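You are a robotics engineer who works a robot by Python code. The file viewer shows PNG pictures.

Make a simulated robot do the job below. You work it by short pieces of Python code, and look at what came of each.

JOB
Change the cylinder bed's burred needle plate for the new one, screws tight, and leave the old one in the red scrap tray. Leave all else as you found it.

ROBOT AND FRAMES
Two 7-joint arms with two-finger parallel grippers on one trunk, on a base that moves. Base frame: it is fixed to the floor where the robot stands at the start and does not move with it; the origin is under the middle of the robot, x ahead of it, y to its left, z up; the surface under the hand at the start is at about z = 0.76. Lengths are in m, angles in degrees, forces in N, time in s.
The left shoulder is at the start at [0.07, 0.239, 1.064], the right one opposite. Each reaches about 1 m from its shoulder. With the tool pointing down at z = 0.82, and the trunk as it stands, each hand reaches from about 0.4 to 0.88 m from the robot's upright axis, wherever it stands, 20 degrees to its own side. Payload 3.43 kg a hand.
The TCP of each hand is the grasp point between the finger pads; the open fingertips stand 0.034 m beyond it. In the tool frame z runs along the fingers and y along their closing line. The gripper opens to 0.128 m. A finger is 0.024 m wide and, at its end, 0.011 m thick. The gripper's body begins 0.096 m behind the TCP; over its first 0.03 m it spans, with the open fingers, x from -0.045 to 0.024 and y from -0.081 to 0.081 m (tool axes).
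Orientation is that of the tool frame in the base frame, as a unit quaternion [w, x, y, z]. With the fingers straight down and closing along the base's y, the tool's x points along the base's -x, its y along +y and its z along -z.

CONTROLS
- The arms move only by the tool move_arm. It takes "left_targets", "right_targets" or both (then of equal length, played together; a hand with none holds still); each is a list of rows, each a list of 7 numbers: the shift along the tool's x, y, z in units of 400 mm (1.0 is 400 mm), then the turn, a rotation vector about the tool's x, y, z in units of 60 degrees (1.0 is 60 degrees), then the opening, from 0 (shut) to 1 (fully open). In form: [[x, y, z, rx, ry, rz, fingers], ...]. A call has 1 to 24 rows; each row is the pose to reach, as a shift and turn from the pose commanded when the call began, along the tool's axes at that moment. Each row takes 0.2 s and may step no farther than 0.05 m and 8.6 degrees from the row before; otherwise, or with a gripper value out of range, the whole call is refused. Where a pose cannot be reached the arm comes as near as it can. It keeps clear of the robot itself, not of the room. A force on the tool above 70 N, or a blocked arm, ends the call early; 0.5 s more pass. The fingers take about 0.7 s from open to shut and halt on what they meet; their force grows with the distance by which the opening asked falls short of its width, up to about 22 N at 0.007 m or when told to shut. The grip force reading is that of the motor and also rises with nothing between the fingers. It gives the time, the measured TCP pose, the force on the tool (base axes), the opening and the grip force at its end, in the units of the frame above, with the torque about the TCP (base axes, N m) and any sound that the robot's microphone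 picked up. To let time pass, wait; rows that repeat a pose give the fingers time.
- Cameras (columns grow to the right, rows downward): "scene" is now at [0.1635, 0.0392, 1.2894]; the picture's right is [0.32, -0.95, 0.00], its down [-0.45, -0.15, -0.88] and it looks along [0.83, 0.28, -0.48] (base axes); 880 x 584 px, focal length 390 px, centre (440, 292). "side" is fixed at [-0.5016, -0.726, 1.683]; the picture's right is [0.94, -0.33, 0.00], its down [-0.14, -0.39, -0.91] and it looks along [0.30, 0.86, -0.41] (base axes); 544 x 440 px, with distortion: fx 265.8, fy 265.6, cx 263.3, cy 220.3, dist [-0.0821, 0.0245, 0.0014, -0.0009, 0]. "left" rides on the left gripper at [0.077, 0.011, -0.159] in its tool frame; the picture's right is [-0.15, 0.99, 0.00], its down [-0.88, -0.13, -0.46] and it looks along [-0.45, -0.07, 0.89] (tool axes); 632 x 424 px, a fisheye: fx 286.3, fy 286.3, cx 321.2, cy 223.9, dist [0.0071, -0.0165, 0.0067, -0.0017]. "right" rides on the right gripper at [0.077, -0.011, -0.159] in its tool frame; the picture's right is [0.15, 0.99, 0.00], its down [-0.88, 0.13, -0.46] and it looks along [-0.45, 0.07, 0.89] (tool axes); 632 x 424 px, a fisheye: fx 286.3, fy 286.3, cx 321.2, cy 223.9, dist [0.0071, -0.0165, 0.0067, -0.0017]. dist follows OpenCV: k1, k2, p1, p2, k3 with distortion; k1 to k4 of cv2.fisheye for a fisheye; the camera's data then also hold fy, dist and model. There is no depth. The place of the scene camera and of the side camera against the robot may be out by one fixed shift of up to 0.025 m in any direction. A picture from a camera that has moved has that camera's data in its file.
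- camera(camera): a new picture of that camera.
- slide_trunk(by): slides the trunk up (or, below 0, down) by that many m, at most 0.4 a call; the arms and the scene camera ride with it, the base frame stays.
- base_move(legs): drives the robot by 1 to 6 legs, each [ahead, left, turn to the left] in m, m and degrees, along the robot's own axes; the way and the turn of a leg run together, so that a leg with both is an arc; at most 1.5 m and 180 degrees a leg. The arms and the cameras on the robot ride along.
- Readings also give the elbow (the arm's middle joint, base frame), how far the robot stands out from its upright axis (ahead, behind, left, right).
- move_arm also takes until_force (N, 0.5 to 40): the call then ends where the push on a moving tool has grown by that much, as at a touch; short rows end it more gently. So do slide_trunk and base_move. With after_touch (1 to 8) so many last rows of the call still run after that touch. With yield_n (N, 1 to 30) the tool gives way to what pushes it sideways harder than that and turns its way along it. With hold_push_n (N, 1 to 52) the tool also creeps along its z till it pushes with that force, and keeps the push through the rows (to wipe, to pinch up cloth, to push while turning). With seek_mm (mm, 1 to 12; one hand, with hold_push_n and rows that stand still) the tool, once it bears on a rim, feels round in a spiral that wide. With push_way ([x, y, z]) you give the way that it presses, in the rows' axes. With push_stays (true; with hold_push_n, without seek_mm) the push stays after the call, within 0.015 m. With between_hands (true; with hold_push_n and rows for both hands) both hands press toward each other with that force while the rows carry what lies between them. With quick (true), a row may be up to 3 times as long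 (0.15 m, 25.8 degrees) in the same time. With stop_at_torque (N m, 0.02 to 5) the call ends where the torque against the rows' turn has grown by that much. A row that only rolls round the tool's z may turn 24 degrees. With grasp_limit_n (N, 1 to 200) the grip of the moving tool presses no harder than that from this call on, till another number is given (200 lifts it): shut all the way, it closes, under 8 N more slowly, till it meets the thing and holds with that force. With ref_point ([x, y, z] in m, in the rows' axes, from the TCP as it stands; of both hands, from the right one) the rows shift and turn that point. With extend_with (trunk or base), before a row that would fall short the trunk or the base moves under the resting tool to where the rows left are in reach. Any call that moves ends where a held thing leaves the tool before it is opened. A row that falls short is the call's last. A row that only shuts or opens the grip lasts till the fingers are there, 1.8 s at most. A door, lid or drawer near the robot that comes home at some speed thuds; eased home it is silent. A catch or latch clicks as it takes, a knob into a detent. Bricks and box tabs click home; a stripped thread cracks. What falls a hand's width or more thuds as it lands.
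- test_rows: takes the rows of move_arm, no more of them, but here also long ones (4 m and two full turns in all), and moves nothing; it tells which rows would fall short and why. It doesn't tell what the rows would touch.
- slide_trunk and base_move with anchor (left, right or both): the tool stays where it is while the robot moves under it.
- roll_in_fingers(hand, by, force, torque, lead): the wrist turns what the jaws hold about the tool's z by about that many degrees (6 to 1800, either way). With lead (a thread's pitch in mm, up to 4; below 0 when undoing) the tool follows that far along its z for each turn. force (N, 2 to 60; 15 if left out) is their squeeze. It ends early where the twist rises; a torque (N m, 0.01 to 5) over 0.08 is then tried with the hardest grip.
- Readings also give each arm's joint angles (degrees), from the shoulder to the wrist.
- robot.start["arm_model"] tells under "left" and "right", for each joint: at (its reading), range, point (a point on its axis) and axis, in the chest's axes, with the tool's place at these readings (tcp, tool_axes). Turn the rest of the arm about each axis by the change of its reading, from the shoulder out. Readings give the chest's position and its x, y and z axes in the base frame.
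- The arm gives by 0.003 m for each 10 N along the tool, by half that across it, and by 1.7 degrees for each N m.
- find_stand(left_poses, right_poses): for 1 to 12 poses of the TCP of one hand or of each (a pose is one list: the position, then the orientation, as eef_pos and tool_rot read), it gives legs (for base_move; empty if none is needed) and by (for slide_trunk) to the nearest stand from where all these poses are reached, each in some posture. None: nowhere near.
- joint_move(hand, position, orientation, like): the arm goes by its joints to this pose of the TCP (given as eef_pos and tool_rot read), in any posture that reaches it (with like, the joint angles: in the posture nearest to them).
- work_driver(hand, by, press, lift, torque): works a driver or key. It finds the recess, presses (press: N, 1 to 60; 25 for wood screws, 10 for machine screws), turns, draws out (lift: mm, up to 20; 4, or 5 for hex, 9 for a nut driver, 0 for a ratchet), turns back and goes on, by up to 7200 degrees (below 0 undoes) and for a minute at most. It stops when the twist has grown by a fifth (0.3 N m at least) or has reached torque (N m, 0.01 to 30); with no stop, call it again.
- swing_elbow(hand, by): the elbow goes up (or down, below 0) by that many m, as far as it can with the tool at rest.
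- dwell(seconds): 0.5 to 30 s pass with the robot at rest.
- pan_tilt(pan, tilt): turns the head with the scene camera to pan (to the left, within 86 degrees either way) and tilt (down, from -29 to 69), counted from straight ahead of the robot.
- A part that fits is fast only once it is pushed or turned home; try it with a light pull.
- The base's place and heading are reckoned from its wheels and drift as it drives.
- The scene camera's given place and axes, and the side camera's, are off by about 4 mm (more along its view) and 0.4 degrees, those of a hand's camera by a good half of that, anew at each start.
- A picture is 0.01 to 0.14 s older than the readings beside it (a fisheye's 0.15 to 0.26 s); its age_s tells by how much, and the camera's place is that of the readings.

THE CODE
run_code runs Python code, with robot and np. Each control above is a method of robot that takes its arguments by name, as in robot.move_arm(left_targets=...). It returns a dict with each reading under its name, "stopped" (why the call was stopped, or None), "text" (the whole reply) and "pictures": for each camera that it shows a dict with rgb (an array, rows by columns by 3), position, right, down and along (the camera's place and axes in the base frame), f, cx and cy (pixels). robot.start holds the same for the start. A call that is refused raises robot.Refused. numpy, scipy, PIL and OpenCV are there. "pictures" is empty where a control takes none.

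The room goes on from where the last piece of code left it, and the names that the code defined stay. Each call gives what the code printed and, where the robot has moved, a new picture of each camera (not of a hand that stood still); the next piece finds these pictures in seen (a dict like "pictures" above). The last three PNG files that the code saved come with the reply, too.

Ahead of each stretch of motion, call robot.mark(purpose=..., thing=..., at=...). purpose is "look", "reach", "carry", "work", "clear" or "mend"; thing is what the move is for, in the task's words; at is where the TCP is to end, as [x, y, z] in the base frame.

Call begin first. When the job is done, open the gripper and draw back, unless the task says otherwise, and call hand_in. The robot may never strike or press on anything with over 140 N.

Request:
begin()

```text
The code runs in /workdir/runs/start0.
time: 0.0
left_eef_pos: [0.4867, 0.5045, 1.0493]
left_tool_rot: [-0.001, 0.0, 1.0, 0.0]
left_force: [0.5, -0.1, 0.4]
left_wrist_torque: [-0.02, -0.02, -0.01]
left_width: 0.128
left_grip_force: 0.2
left_joint angles: [116.5, 72.7, -87.2, 102.2, 104.5, -115.4, 32.9]
left_elbow: [0.2106, 0.6389, 1.1356]
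right_eef_pos: [0.6988, 0.0664, 1.0637]
right_tool_rot: [-0.001, 0.001, 1.0, -0.002]
right_force: [-0.4, 0.5, -0.1]
right_wrist_torque: [0.03, 0.01, 0.01]
right_width: 0.1281
right_grip_force: 0.1
right_joint angles: [107.8, -5.1, -81.3, 44.4, -82.3, 107.2, -127.9]
right_elbow: [0.4729, -0.1704, 1.1977]
trunk travel left (down, up): [-0.544, 0.396]
robot x, y, heading: [-0.0046, 0.0012, -0.3]
stands out: [0.755, 0.299, 0.713, 0.302]
chest position: [0.0051, 0.0031, 1.0647]
chest axes: [[1.0, 0.0, -0.004], [0.0, 1.0, -0.0023], [0.004, 0.0023, 1.0]]
head pan, tilt: [18.5, 28.3]
at 0 s; pictures: scene, right, left, side
```

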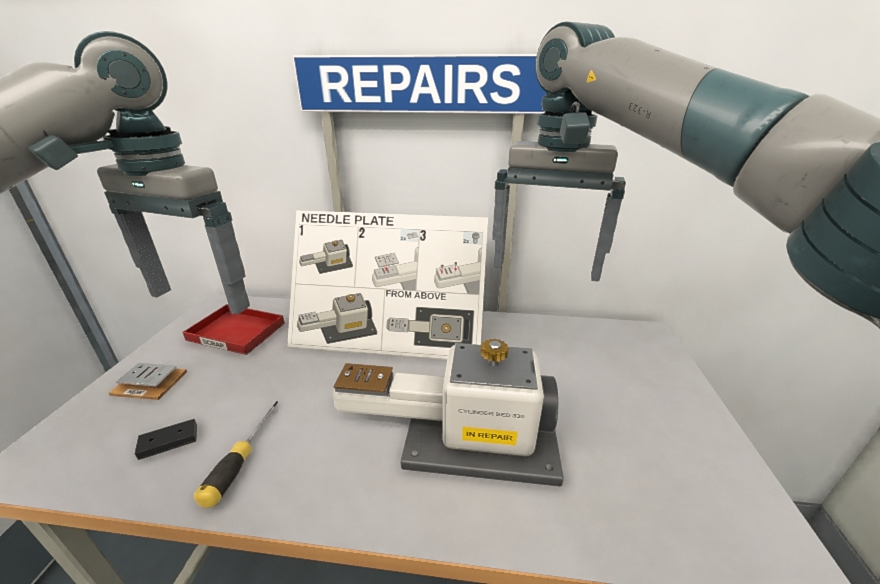

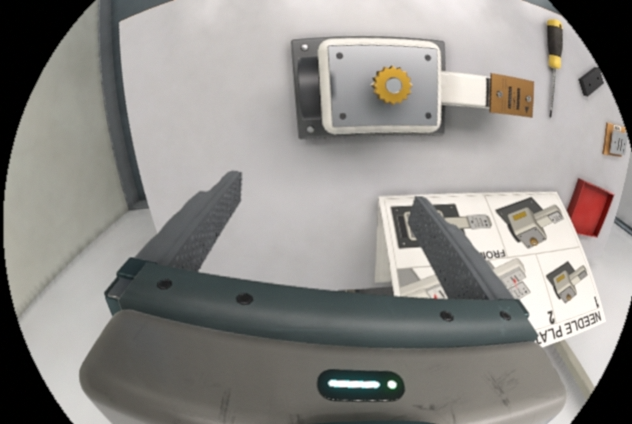

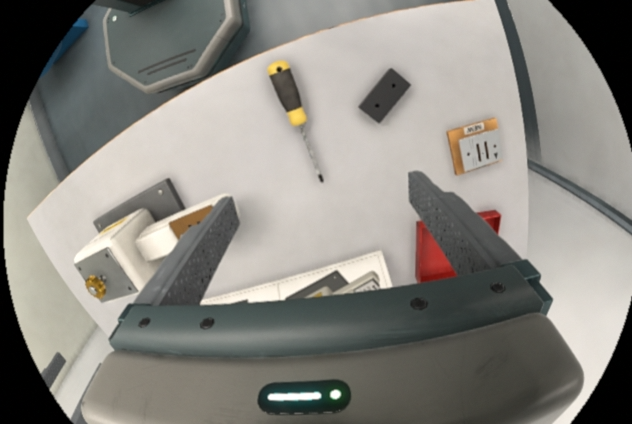

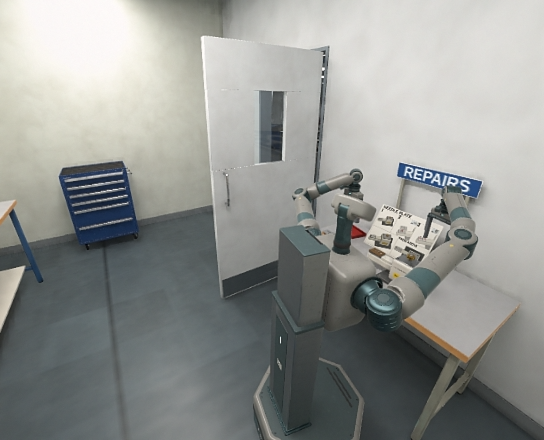

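```python
import os, cv2, json
from PIL import Image
print(robot.start.keys())
P=robot.start['pictures']
for k,v in P.items():
    print(k,{a:(b if a!='rgb' else b.shape) for a,b in v.items()})
print(robot.start['arm_model'])
def crop(p,box,s,name):
    im=Image.fromarray(p['rgb'] if isinstance(p,dict) else p).crop(box)
    im=im.resize((int(im.width*s),int(im.height*s)),Image.BICUBIC); im.save(name)
crop(P['scene'],(280,200,500,370),5,'a.png')
crop(P['scene'],(320,330,580,500),4,'b.png')
crop(P['scene'],(90,290,310,520),4.5,'c.png')
print(os.listdir('.'))
```

```text
dict_keys(['stopped', 'text', 'time', 'left_eef_pos', 'left_tool_rot', 'left_force', 'left_wrist_torque', 'left_width', 'left_grip_force', 'left_joint angles', 'left_elbow', 'right_eef_pos', 'right_tool_rot', 'right_force', 'right_wrist_torque', 'right_width', 'right_grip_force', 'right_joint angles', 'right_elbow', 'trunk travel left (down, up)', 'robot x, y, heading', 'stands out', 'chest position', 'chest axes', 'head pan, tilt', 'pictures', 'arm_model'])
scene {'position': array([0.1635, 0.0392, 1.2894]), 'right': array([ 3.169e-01, -9.485e-01,  9.000e-04]), 'down': array([-0.4529, -0.1522, -0.8785]), 'along': array([ 0.8333,  0.278 , -0.4778]), 'f': 390.4, 'cx': 440.0, 'cy': 292.0, 'age_s': 0.028, 'rgb': (584, 880, 3)}
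right {'position': array([0.6233, 0.0554, 1.2221]), 'right': array([-0.1463,  0.9892, -0.001 ]), 'down': array([0.8809, 0.1308, 0.4549]), 'along': array([ 0.4502,  0.0657, -0.8905]), 'f': 286.3, 'cx': 321.2, 'cy': 223.9, 'fy': 286.3, 'dist': array([ 0.0071, -0.0165,  0.0067, -0.0017]), 'model': 'fisheye', 'age_s': 0.178, 'rgb': (424, 632, 3)}
left {'position': array([0.4085, 0.5161, 1.208 ]), 'right': array([1.467e-01, 9.891e-01, 8.000e-04]), 'down': array([ 0.881 , -0.1311,  0.4545]), 'along': array([ 0.4496, -0.066 , -0.8907]), 'f': 286.3, 'cx': 321.2, 'cy': 223.9, 'fy': 286.3, 'dist': array([ 0.0071, -0.0165,  0.0067, -0.0017]), 'model': 'fisheye', 'age_s': 0.207, 'rgb': (424, 632, 3)}
side {'position': array([-0.5016, -0.726 ,  1.683 ]), 'right': array([ 0.9434, -0.3316,  0.    ]), 'down': array([-0.1373, -0.3907, -0.9102]), 'along': array([ 0.3018,  0.8587, -0.4142]), 'f': 265.8, 'cx': 263.3, 'cy': 220.3, 'fy': 265.6, 'dist': array([-0.0821,  0.0245,  0.0014, -0.0009,  0.    ]), 'model': 'radial', 'age_s': 0.077, 'rgb': (440, 544, 3)}
{'left': {'at': [116.45, 72.69, -87.18, 102.15, 104.48, -115.38, 32.93], 'range': [[-66.0, 170.0], [-23.0, 147.0], [-147.0, 147.0], [2.0, 144.0], [-164.0, 164.0], [-115.0, 115.0], [-172.0, 172.0]], 'point': [[0.0657, 0.1608, 0.001], [0.0657, 0.2369, 0.0012], [0.0999, 0.3596, 0.0186], [0.2067, 0.6361, 0.0748], [0.3022, 0.6114, 0.1289], [0.4751, 0.4987, 0.2278], [0.4755, 0.4989, 0.1728]], 'axis': [[0.0, -1.0, -0.0023], [-0.449, -0.0021, 0.8935], [-0.2659, -0.9544, -0.1358], [0.4904, -0.0126, -0.8714], [-0.7554, 0.4925, -0.4323], [-0.5434, -0.8394, -0.0069], [-0.0071, -0.0036, 1.0]], 'slides': [False, False, False, False, False, False, False], 'tcp': [0.4768, 0.4995, -0.0082], 'tool_axes': [[-1.0, -0.0002, -0.0071], [-0.0002, 1.0, 0.0036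], [0.0071, 0.0036, -1.0]]}, 'right': {'at': [107.76, -5.12, -81.33, 44.39, -82.31, 107.22, -127.94], 'range': [[-66.0, 170.0], [-23.0, 147.0], [-147.0, 147.0], [2.0, 144.0], [-164.0, 164.0], [-115.0, 115.0], [-172.0, 172.0]], 'point': [[0.0657, -0.1658, 0.0002], [0.0657, -0.2419, 0.0001], [0.1875, -0.2306, 0.0396], [0.4673, -0.1719, 0.1358], [0.555, -0.1118, 0.1727], [0.6891, 0.0603, 0.242], [0.6895, 0.0604, 0.187]], 'axis': [[0.0, -1.0, -0.0023], [0.3089, 0.0022, -0.9511], [0.9473, 0.0885, 0.3079], [-0.2926, -0.1523, 0.944], [0.5856, 0.7519, 0.3028], [-0.7883, 0.6153, -0.0034], [0.007, 0.0035, -1.0]], 'slides': [False, False, False, False, False, False, False], 'tcp': [0.6907, 0.0611, 0.006], 'tool_axes': [[-1.0, 0.0007, -0.007], [0.0006, 1.0, 0.0035], [0.007, 0.0035, -1.0]]}}
['now.json', '.link', '.new', 'a.png', '.mark', 'c.png', '.shown', 'printed.txt', 'pics', 'b.png']
at 0 s; pictures: a.png, b.png, c.png
```

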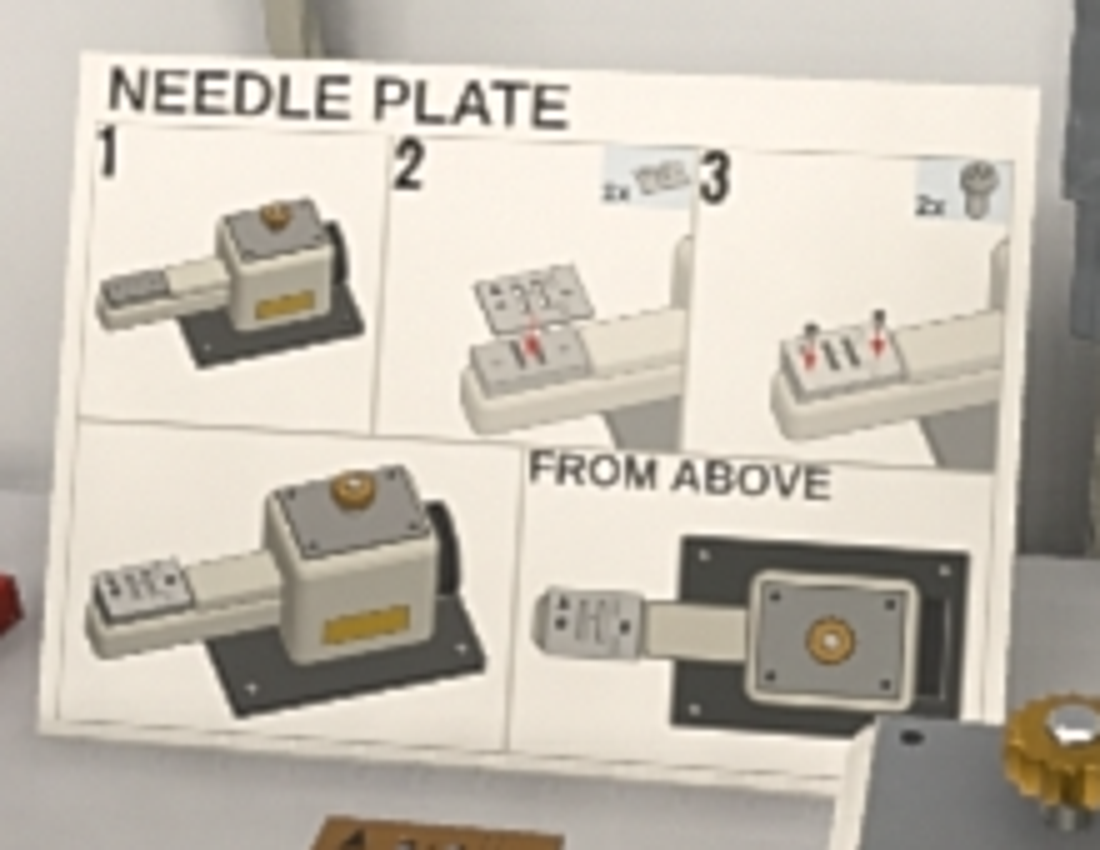

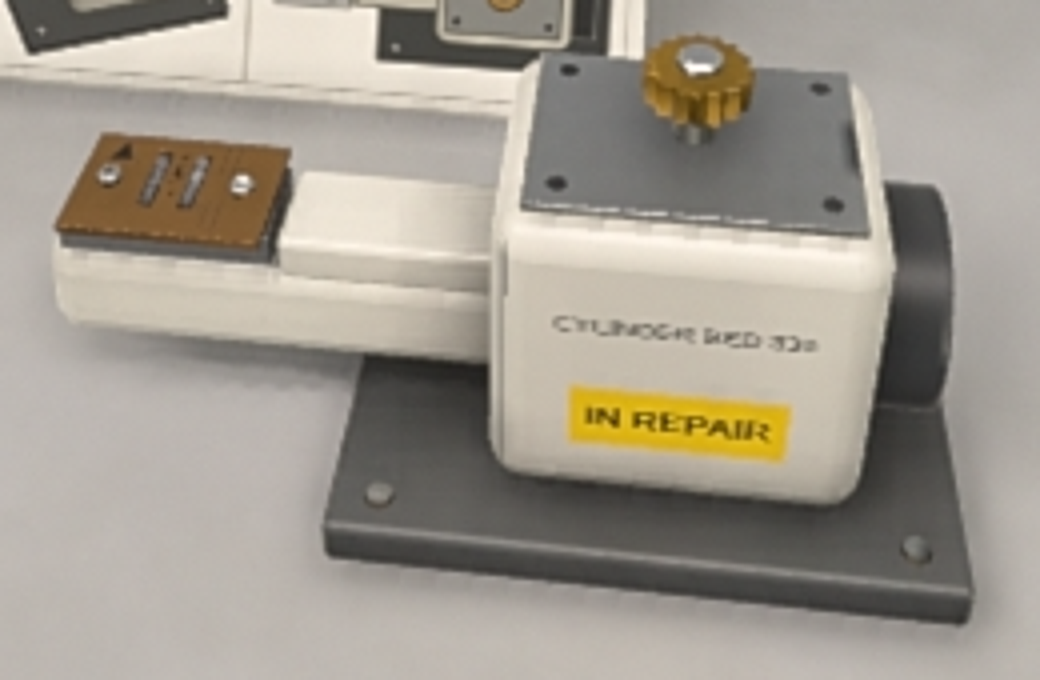

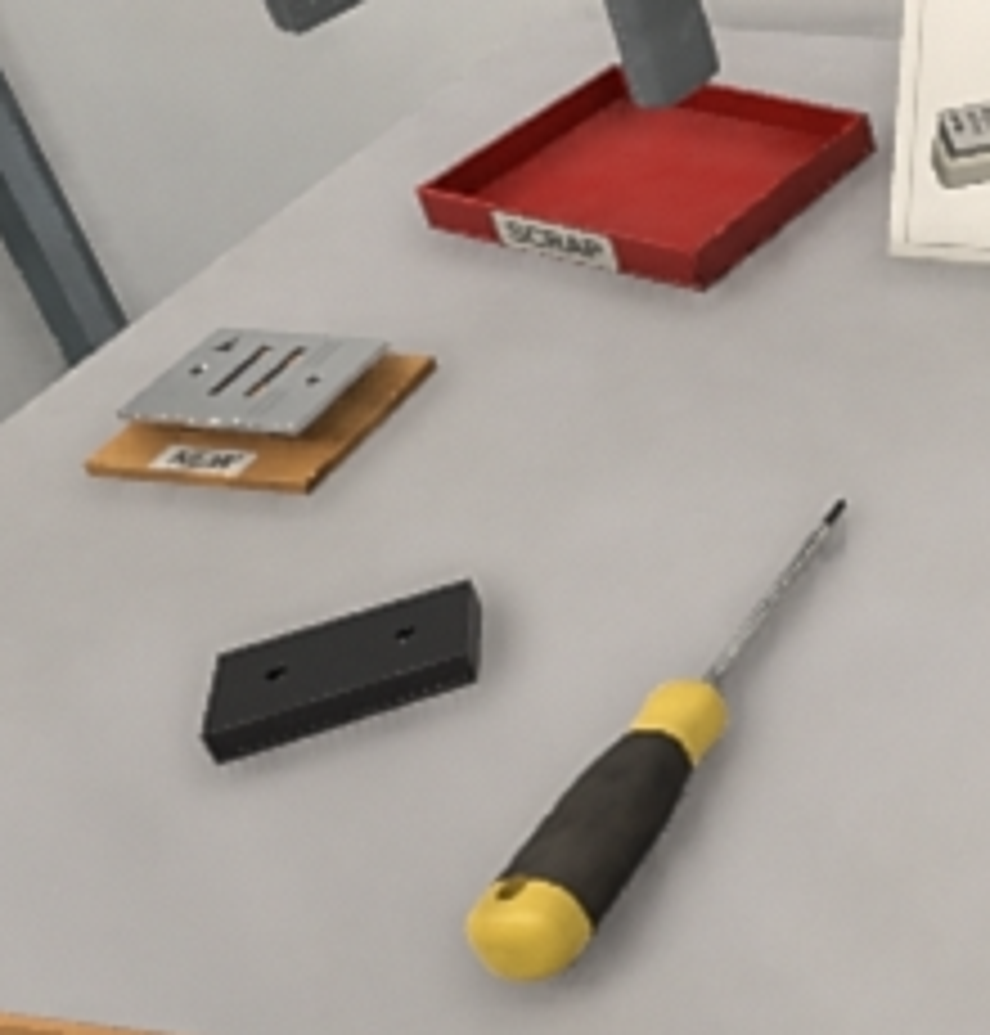

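```python
from scipy.spatial.transform import Rotation as Rot, Slerp
np.set_printoptions(precision=4,suppress=True,linewidth=150)
def ray(p,u,v):
    x=(u-p['cx'])/p['f']; y=(v-p['cy'])/p.get('fy',p['f'])
    if p.get('model')=='fisheye':
        rd=np.hypot(x,y); k=p['dist']; th=rd
        for i in range(20):
            f=th*(1+k[0]*th**2+k[1]*th**4+k[2]*th**6+k[3]*th**8)-rd
            df=1+3*k[0]*th**2+5*k[1]*th**4+7*k[2]*th**6+9*k[3]*th**8
            th-=f/df
        s=np.sin(th)/max(rd,1e-9); d=np.array([x*s,y*s,np.cos(th)])
    elif p.get('model')=='radial':
        K=np.array([[p['f'],0,p['cx']],[0,p['fy'],p['cy']],[0,0,1]])
        q=cv2.undistortPoints(np.array([[[u,v]]],float),K,np.array(p['dist']))[0,0]; d=np.array([q[0],q[1],1])
    else: d=np.array([x,y,1.])
    M=np.array([p['right'],p['down'],p['along']]).T
    d=M@d
    return np.array(p['position']),d/np.linalg.norm(d)
def proj(p,X):
    X=np.atleast_2d(X); M=np.array([p['right'],p['down'],p['along']])
    c=(X-p['position'])@M.T
    if p.get('model')=='fisheye':
        r=np.hypot(c[:,0],c[:,1]); th=np.arctan2(r,c[:,2]); k=p['dist']
        rd=th*(1+k[0]*th**2+k[1]*th**4+k[2]*th**6+k[3]*th**8)
        x=c[:,0]/np.maximum(r,1e-12)*rd; y=c[:,1]/np.maximum(r,1e-12)*rd
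    else:
        x=c[:,0]/c[:,2]; y=c[:,1]/c[:,2]
    o=np.c_[x*p['f']+p['cx'],y*p.get('fy',p['f'])+p['cy']]
    return o[0] if len(o)==1 else o
def onz(p,u,v,z):
    o,d=ray(p,u,v); return o+d*(z-o[2])/d[2]
def tri(obs):
    A=np.zeros((3,3));b=np.zeros(3);rs=[]
    for p,u,v in obs:
        o,d=ray(p,u,v);M=np.eye(3)-np.outer(d,d);A+=M;b+=M@o;rs.append((o,M))
    X=np.linalg.solve(A,b)
    return X,[round(float(np.linalg.norm(M@(X-o)))*1000,1) for o,M in rs]
def avgpic(cam,n=8):
    ps=[robot.camera(camera=cam)['pictures'][cam] for i in range(n)]
    p=dict(ps[-1]); p['rgb']=np.clip(np.mean([q['rgb'].astype(float) for q in ps],0)+.5,0,255).astype(np.uint8)
    return p
def ortho(p,cx,cy,z,w,h,res,name=None):
    # picture up = +x, picture right = -y
    nx=int(w/res);ny=int(h/res)
    J,I=np.meshgrid(np.arange(nx),np.arange(ny))
    X=np.c_[(cx-(I.ravel()-ny/2)*res),(cy-(J.ravel()-nx/2)*res),np.full(nx*ny,z)]
    uv=proj(p,X).astype(np.float32)
    im=cv2.remap(p['rgb'],uv[:,0].reshape(ny,nx),uv[:,1].reshape(ny,nx),cv2.INTER_CUBIC)
    if name: Image.fromarray(im).save(name)
    return im
r=robot.camera(camera='right'); print(r['text'])
print(np.abs(r['pictures']['right']['rgb'].astype(int)-P['right']['rgb']).mean())
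crop(P['right'],(430,0,632,170),5,'a.png')
crop(P['left'],(250,45,520,205),4,'b.png')
crop(P['right'],(370,180,620,360),4,'c.png')
```

```text
taken
2.8265564047448453
at 0 s; pictures: a.png, b.png, c.png
```

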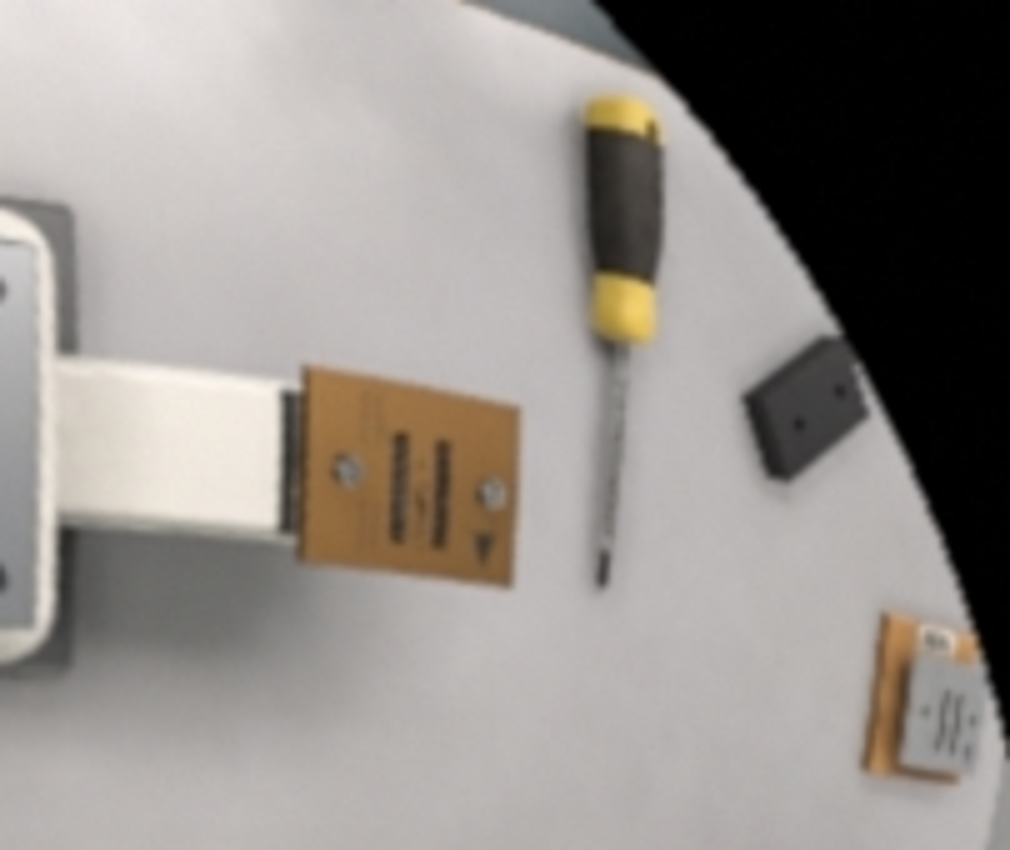

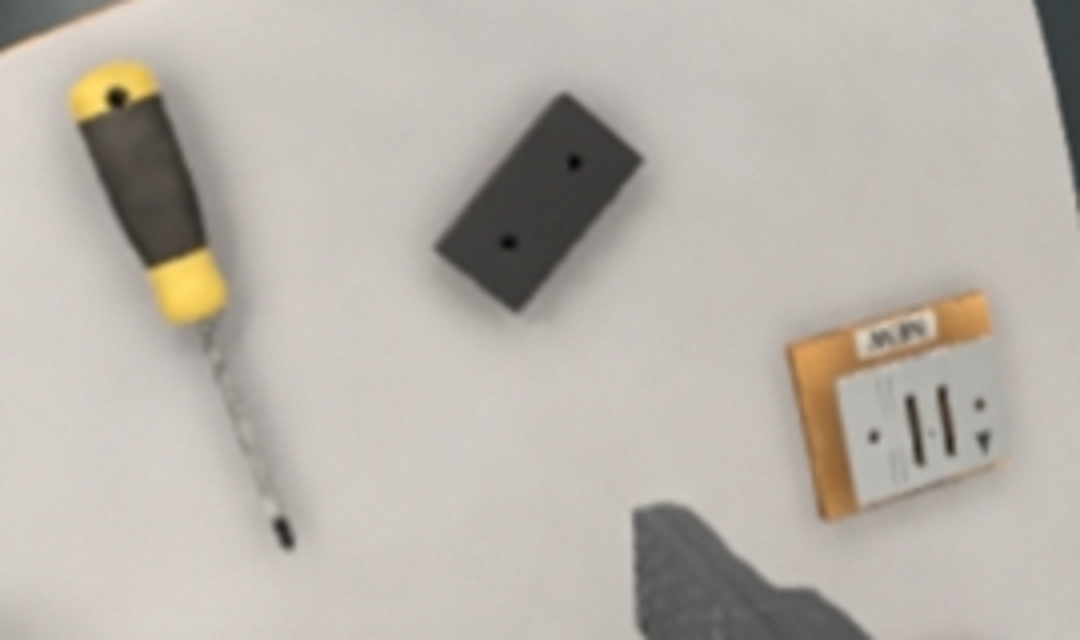

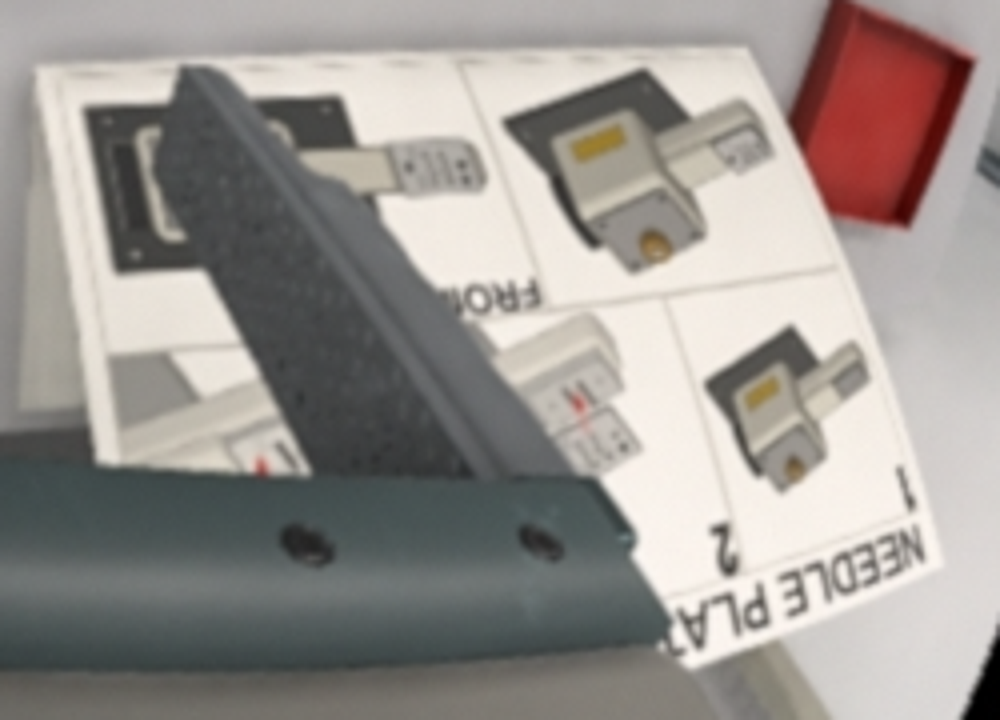

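```python
S0=avgpic('scene');L0=avgpic('left');R0=avgpic('right')
def sc(u,v): return (S0,90+u/4.5-.5,290+v/4.5-.5)
def sb(u,v): return (S0,320+u/4-.5,330+v/4-.5)
def rr(u,v): return (R0,430+u/5-.5,v/5-.5)
def ll(u,v): return (L0,250+u/4-.5,45+v/4-.5)
F={'tip':[sc(843,500),rr(601,586),ll(289,549)],
'neck':[sc(708,684),rr(620,343),ll(203,320)],
'hanghole':[sc(511,888),rr(652,131),ll(117,97)],
'h1':[sc(404,634),rr(799,424),ll(508,242)],
'h2':[sc(275,674),rr(840,390),ll(574,162)],
'nA':[sc(314,380),rr(925,711),ll(874,437)],
'nB':[sc(197,370),rr(973,720),ll(980,404)],
'ntri':[sc(226,345),rr(967,752),ll(984,440)],
'sA':[sb(242,184),rr(347,470)],
'sB':[sb(109,175),rr(491,494)],
'p1':[sb(56,229),rr(520,408)],'p2':[sb(259,245),rr(305,366)],'p3':[sb(290,149),rr(301,561)],'p4':[sb(102,133),rr(513,586)],
'knob':[sb(701,58),(R0,393,85),(L0,92,287)],
}
for k,v in F.items():
    print(k,*tri(v), tri(v[1:]) if len(v)>2 else '')
ortho(S0,0.55,0.35,0.76,0.9,0.6,0.0008,'a.png')
ortho(L0,0.55,0.35,0.76,0.9,0.6,0.0008,'b.png')
ortho(R0,0.55,0.35,0.76,0.9,0.6,0.0008,'c.png');
```

```text
tip [0.5599 0.4898 0.7755] [11.0, 3.6, 9.2] (array([0.5558, 0.4956, 0.7664]), [0.1, 0.1])
neck [0.4647 0.4708 0.7811] [12.0, 4.5, 10.7] (array([0.458 , 0.4771, 0.7697]), [0.0, 0.0])
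hanghole [0.3768 0.4579 0.7987] [9.0, 2.9, 8.5] (array([0.3701, 0.4625, 0.7904]), [0.7, 0.7])
h1 [0.4482 0.5871 0.7857] [9.0, 3.9, 8.3] (array([0.4428, 0.5945, 0.7754]), [0.1, 0.1])
h2 [0.4201 0.6143 0.7864] [8.8, 4.4, 8.3] (array([0.414 , 0.6228, 0.7751]), [0.4, 0.4])
nA [0.5324 0.7284 0.7967] [9.3, 5.2, 8.4] (array([0.5291, 0.7404, 0.7844]), [1.2, 1.2])
nB [0.5203 0.7782 0.7988] [8.9, 5.8, 8.3] (array([0.5169, 0.7927, 0.7854]), [1.8, 1.8])
ntri [0.5363 0.7819 0.7982] [9.0, 5.9, 8.2] (array([0.5334, 0.7963, 0.7844]), [1.6, 1.6])
sA [0.5747 0.2737 0.8917] [0.7, 0.7] 
sB [0.564  0.3249 0.8905] [0.2, 0.2] 
p1 [0.5357 0.332  0.8861] [1.0, 1.0] 
p2 [0.5516 0.2566 0.8869] [1.7, 1.7] 
p3 [0.602  0.2666 0.8897] [1.1, 1.1] 
p4 [0.5859 0.3409 0.8902] [0.1, 0.1] 
knob [0.6072 0.1148 0.9536] [12.6, 4.6, 12.0] (array([0.6033, 0.1196, 0.9452]), [4.4, 4.4])
at 0 s; pictures: a.png, b.png, c.png
```

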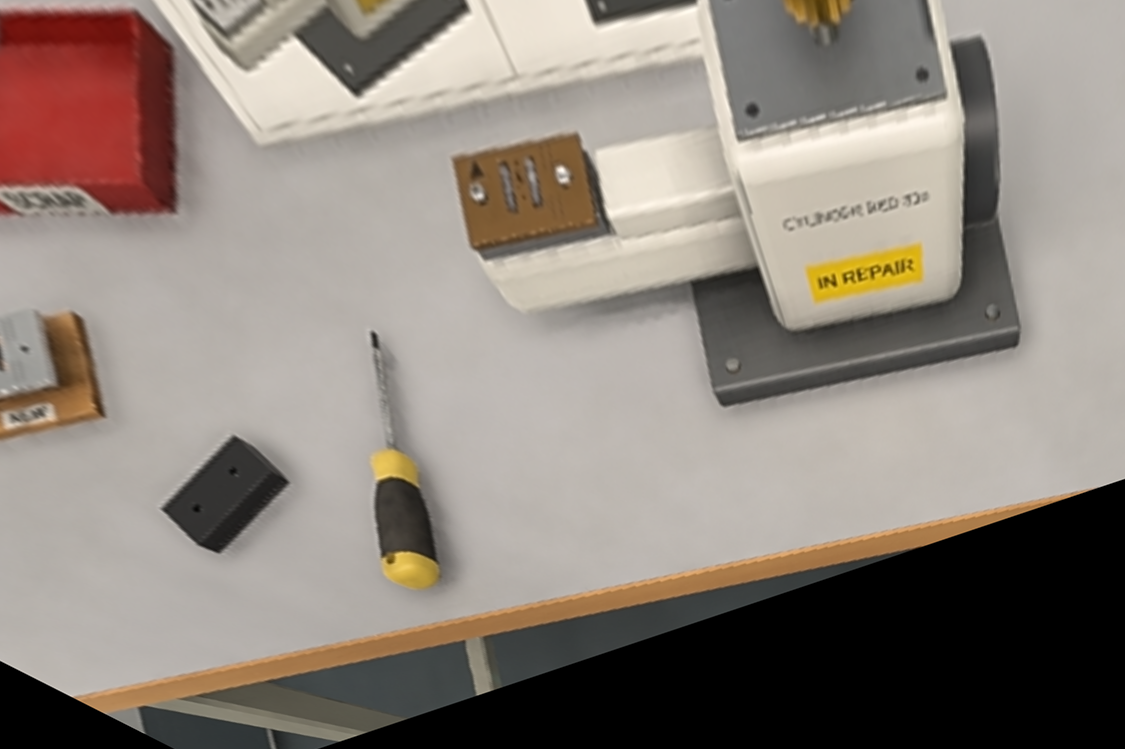

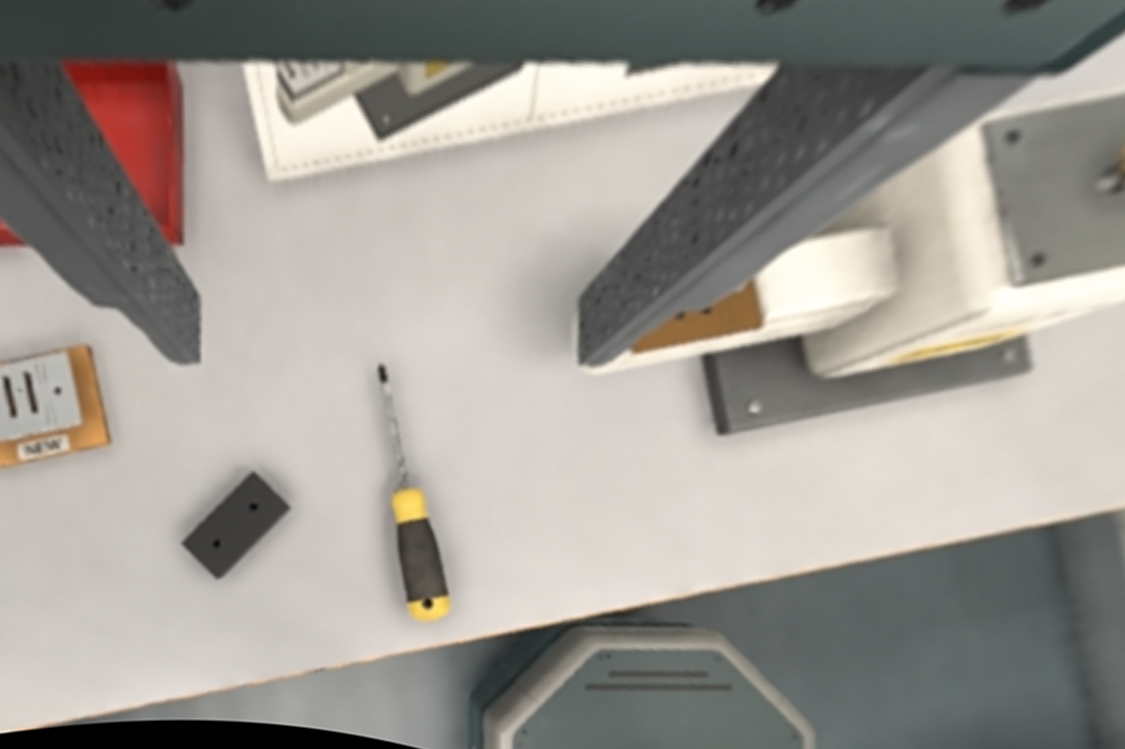

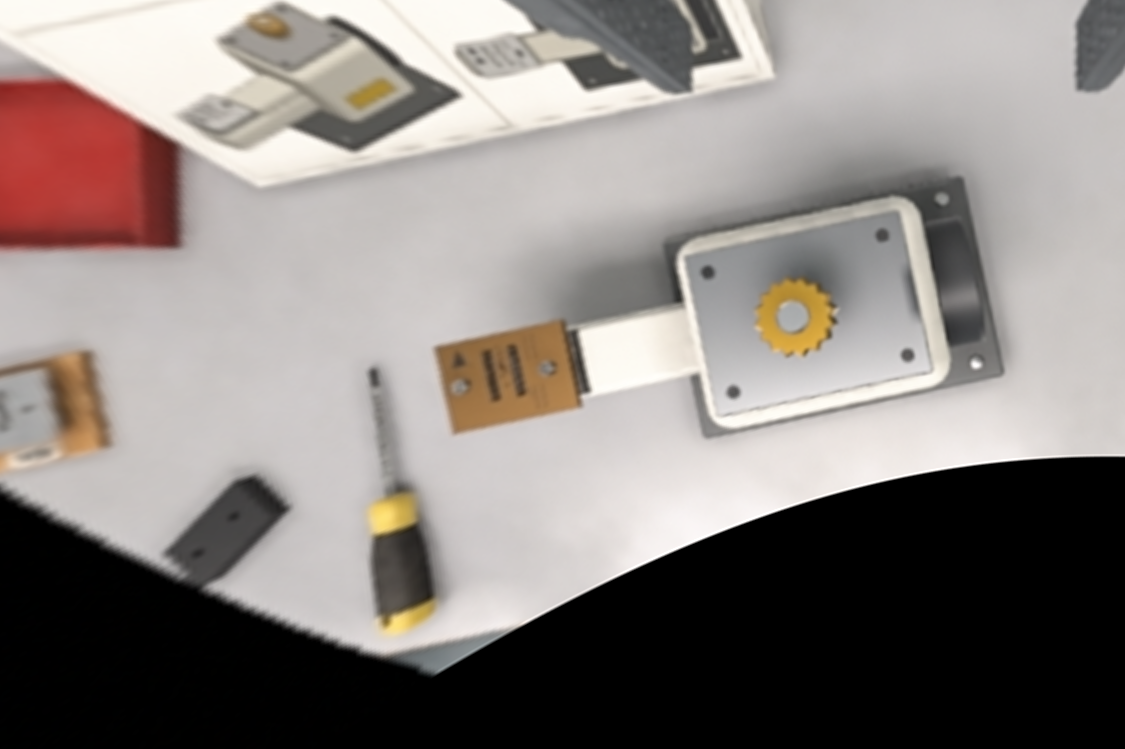

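```python
from scipy.optimize import least_squares
def adj(p,x):
    q=dict(p); Rm=Rot.from_rotvec(x[3:6]).as_matrix()
    q['position']=p['position']+x[:3]
    for k in('right','down','along'): q[k]=Rm@p[k]
    return q
def oo(p,j,i):
    uv=proj(p,np.array([0.55-(i-375)*.0008,0.35-(j-562.5)*.0008,0.76])); return (p,uv[0],uv[1])
F['b1']=[oo(S0,733,365),oo(L0,754,406)]
F['b2']=[oo(S0,993,312),oo(R0,977,363),oo(L0,1010,355)]
F['t1']=[oo(S0,752,110),oo(R0,733,392),oo(L0,1038,260)]
F['t2']=[sb(569,69),oo(R0,707,272),oo(L0,1013,136)]
F['t3']=[sb(820,89),oo(R0,882,235)]
F['t4']=[oo(S0,922,75),oo(R0,908,355)]
F['card']=[oo(S0,258,146),oo(R0,259,186),oo(L0,270,181)]
F['tray']=[oo(S0,177,212),oo(R0,181,247)]
F.pop('knob',None)
keys=list(F)
def res(x,show=False):
    cams={id(S0):adj(S0,x[:6]),id(R0):adj(R0,x[6:12]),id(L0):adj(L0,x[12:18])}
    out=[]
    for k in keys:
        ob=[(cams[id(p)],u,v) for p,u,v in F[k]]
        X,e=tri(ob)
        if show: print(k,X,e); PT[k]=X
        for p,u,v in ob: out+=list((proj(p,X)-[u,v])/0.4)
    out+=list(x[:3]/0.02)+list(x[3:6]/np.radians(.3))
    for o in(6,12): out+=list(x[o:o+3]/0.0015)+list(x[o+3:o+6]/np.radians(.15))
    return np.array(out)
PT={}
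s=least_squares(res,np.zeros(18),x_scale=0.001,loss='soft_l1'); print(s.x.reshape(3,6)); res(s.x,True)
XS=s.x[:6]; Sc=adj(S0,XS); Rc=adj(R0,s.x[6:12]); Lc=adj(L0,s.x[12:])
for a,b in[('sA','sB'),('nA','nB'),('h1','h2'),('p1','p2'),('p2','p3'),('p4','p3'),('p1','p4'),('neck','tip'),('hanghole','tip'),('t1','t4'),('t1','t2'),('b1','b2')]:
    d=PT[b]-PT[a]; print(a,b,np.linalg.norm(d).round(4),np.degrees(np.arctan2(d[1],d[0])).round(1))
ortho(Lc,0.46,0.52,0.775,0.3,0.26,0.00025,'a.png')
ortho(Lc,0.62,0.74,0.78,0.3,0.36,0.0004,'b.png')
ortho(Rc,0.55,0.3,PT['p1'][2],0.16,0.1,0.00015,'c.png');
```

```text
[[-0.0093  0.0112 -0.0097  0.      0.0032  0.0035]
 [-0.001  -0.0004  0.0014  0.0021  0.0002 -0.0022]
 [ 0.001   0.0003 -0.0013 -0.0003 -0.0001  0.0064]]
tip [0.5558 0.4968 0.7691] [0.5, 0.5, 0.2]
neck [0.4596 0.4768 0.7752] [2.1, 1.6, 1.7]
hanghole [0.3711 0.4628 0.7937] [0.2, 0.0, 0.2]
h1 [0.443  0.5943 0.7787] [0.3, 0.4, 0.3]
h2 [0.4146 0.6219 0.779 ] [0.2, 0.2, 0.1]
nA [0.5286 0.7399 0.7872] [0.1, 0.1, 0.1]
nB [0.5166 0.7916 0.7883] [0.3, 0.3, 0.4]
ntri [0.5328 0.7955 0.7876] [0.4, 0.3, 0.1]
sA [0.571  0.2897 0.8725] [0.6, 0.6]
sB [0.5599 0.3427 0.8719] [0.1, 0.1]
p1 [0.5302 0.3492 0.8685] [0.7, 0.7]
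p2 [0.5466 0.2714 0.8684] [0.0, 0.0]
p3 [0.6    0.2831 0.8691] [0.4, 0.4]
p4 [0.5831 0.3599 0.8707] [0.1, 0.1]
b1 [0.5217 0.215  0.7828] [0.3, 0.3]
b2 [0.5617 0.0207 0.7826] [0.3, 0.3, 0.3]
t1 [0.5641 0.1614 0.9147] [0.2, 0.4, 0.3]
t2 [0.6284 0.1751 0.9152] [0.1, 0.2, 0.2]
t3 [0.6483 0.0817 0.914 ] [0.1, 0.1]
t4 [0.584  0.0679 0.9141] [0.0, 0.0]
card [0.6994 0.5852 0.7688] [0.8, 0.9, 0.8]
tray [0.6526 0.6539 0.7639] [0.1, 0.1]
sA sB 0.0541 101.8
nA nB 0.0531 103.1
h1 h2 0.0396 135.9
p1 p2 0.0794 -78.1
p2 p3 0.0547 12.3
p4 p3 0.0787 -77.6
p1 p4 0.0541 11.5
neck tip 0.0984 11.7
hanghole tip 0.1893 10.4
t1 t4 0.0955 -78.0
t1 t2 0.0658 12.1
b1 b2 0.1984 -78.4
at 0 s; pictures: a.png, b.png, c.png
```

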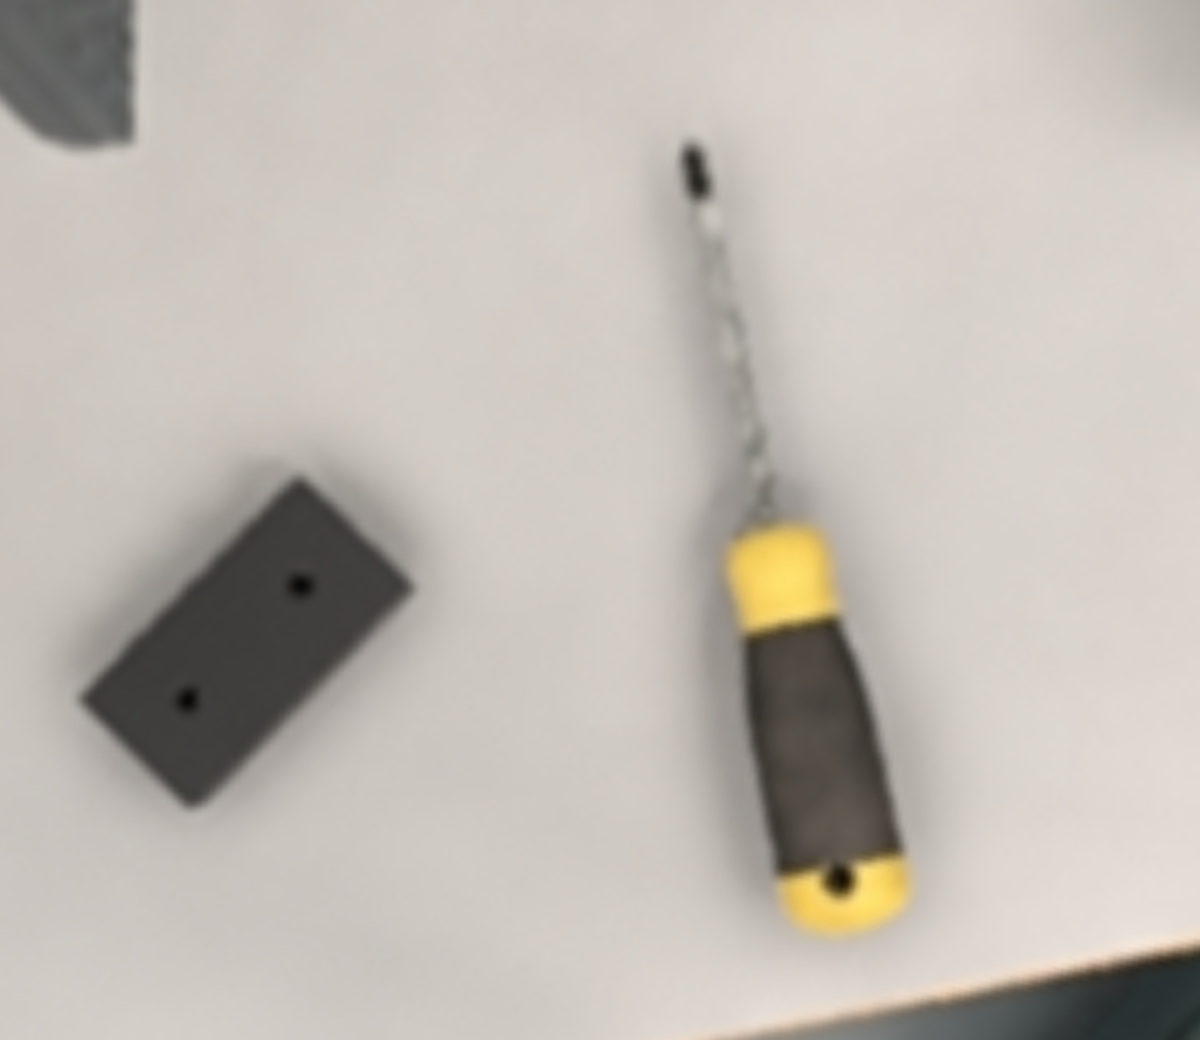

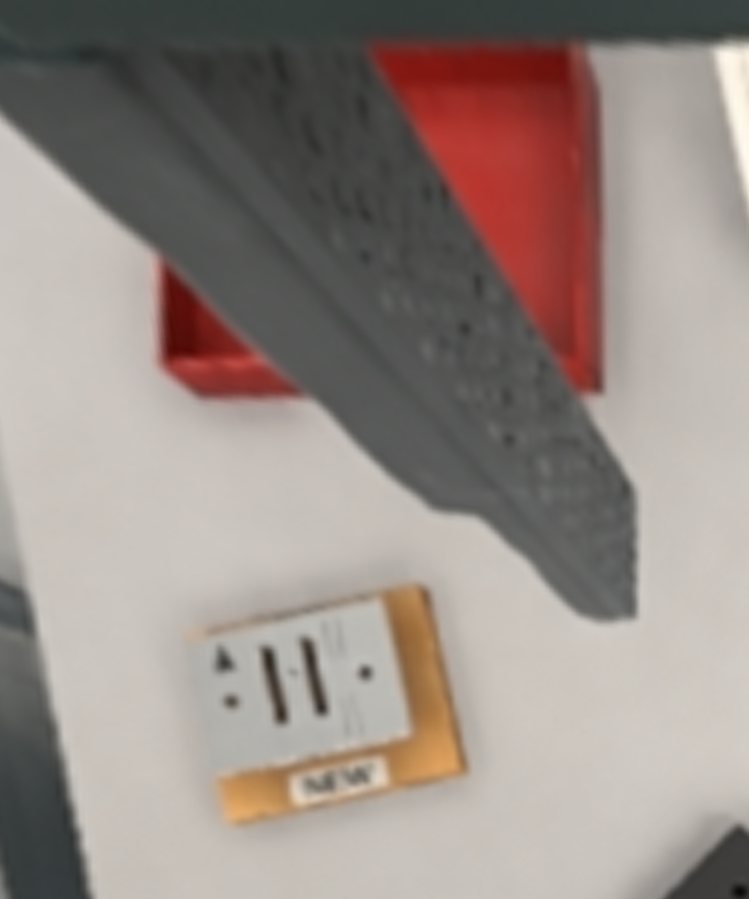

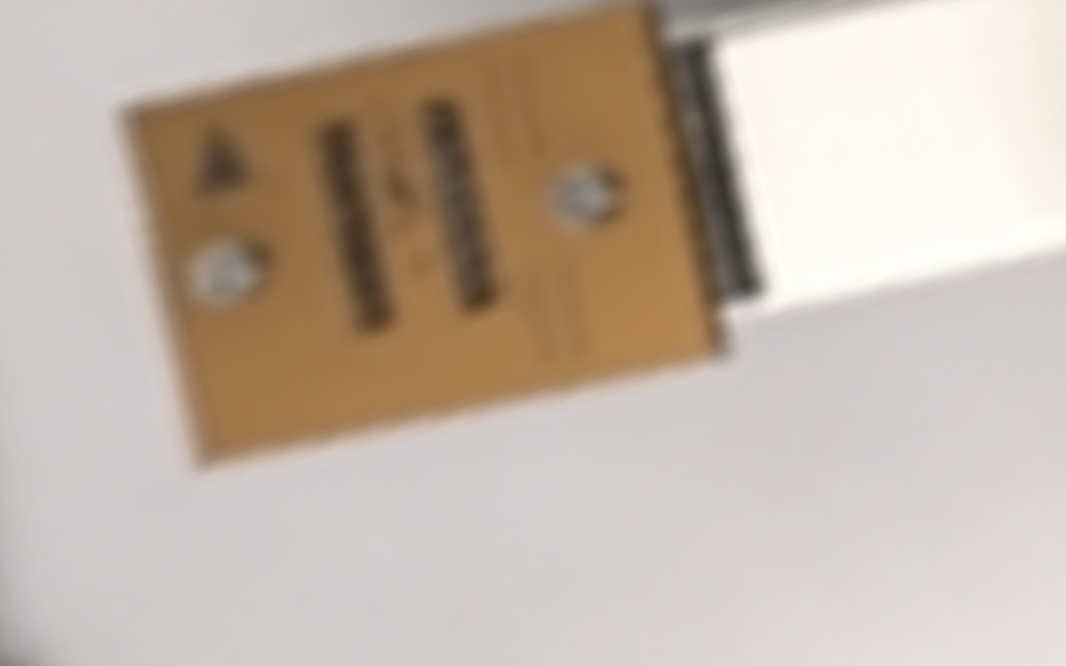

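```python
def Rdown(yaw):
    c,s=np.cos(np.radians(yaw)),np.sin(np.radians(yaw))
    return np.array([[-c,-s,0],[-s,c,0],[0,0,-1.]]).T
def Rzx(z,x):
    z=np.array(z,float);z/=np.linalg.norm(z);x=np.array(x,float);x=x-z*(x@z);x/=np.linalg.norm(x)
    return np.array([x,np.cross(z,x),z]).T
def quat(R): q=Rot.from_matrix(R).as_quat(); return [float(q[3]),float(q[0]),float(q[1]),float(q[2])]
def mat(q): return Rot.from_quat([q[1],q[2],q[3],q[0]]).as_matrix()
def pose(p,R): return [float(a) for a in p]+quat(R)
Rg=Rzx([np.cos(.2),np.sin(.2),-.04],[0,0,1])
rp=[pose([0.395,0.466,0.777],Rg),pose([0.32,0.451,0.78],Rg),pose([0.571,0.29,1.05],Rdown(12)),pose([0.56,0.343,1.05],Rdown(12))]
lp=[pose([0.571,0.29,0.905],Rdown(-78)),pose([0.443,0.594,0.813],Rdown(-78)),pose([0.415,0.622,0.813],Rdown(-78)),pose([0.522,0.765,0.817],Rdown(-78)),pose([0.72,0.73,0.80],Rdown(-78))]
print(robot.find_stand(left_poses=lp,right_poses=rp))
sd=P['side']
for uv in[(222,298),(277,279),(412,438),(459,397)]: print(onz(sd,*uv,0))
for uv in[(520,300),(466,364)]: print(onz(sd,*uv,0.76))
for uv in[(0,452),(197,297),(665,322),(0,505),(476,574)]: print(onz(Sc,*uv,0.762))
crop(sd,(190,130,544,440),3,'a.png')
```

```text
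{'stopped': None, 'text': 'legs: [[0.075, 0.3, 0.0]]\nby: 0.2', 'legs': [[0.075, 0.3, 0.0]], 'by': 0.2, 'pictures': {}}
[-0.2212  1.2358  0.    ]
[ 0.3732  1.3364 -0.    ]
[ 0.5375 -0.2778 -0.    ]
[ 1.003  -0.2127  0.    ]
[ 1.113  -0.2124  0.76  ]
[ 0.4727 -0.364   0.76  ]
[0.3289 0.8431 0.762 ]
[0.8131 0.9652 0.762 ]
[ 1.0805 -0.2112  0.762 ]
[0.2739 0.7334 0.762 ]
[0.4012 0.0888 0.762 ]
at 0 s; pictures: scene, side, a.png
```

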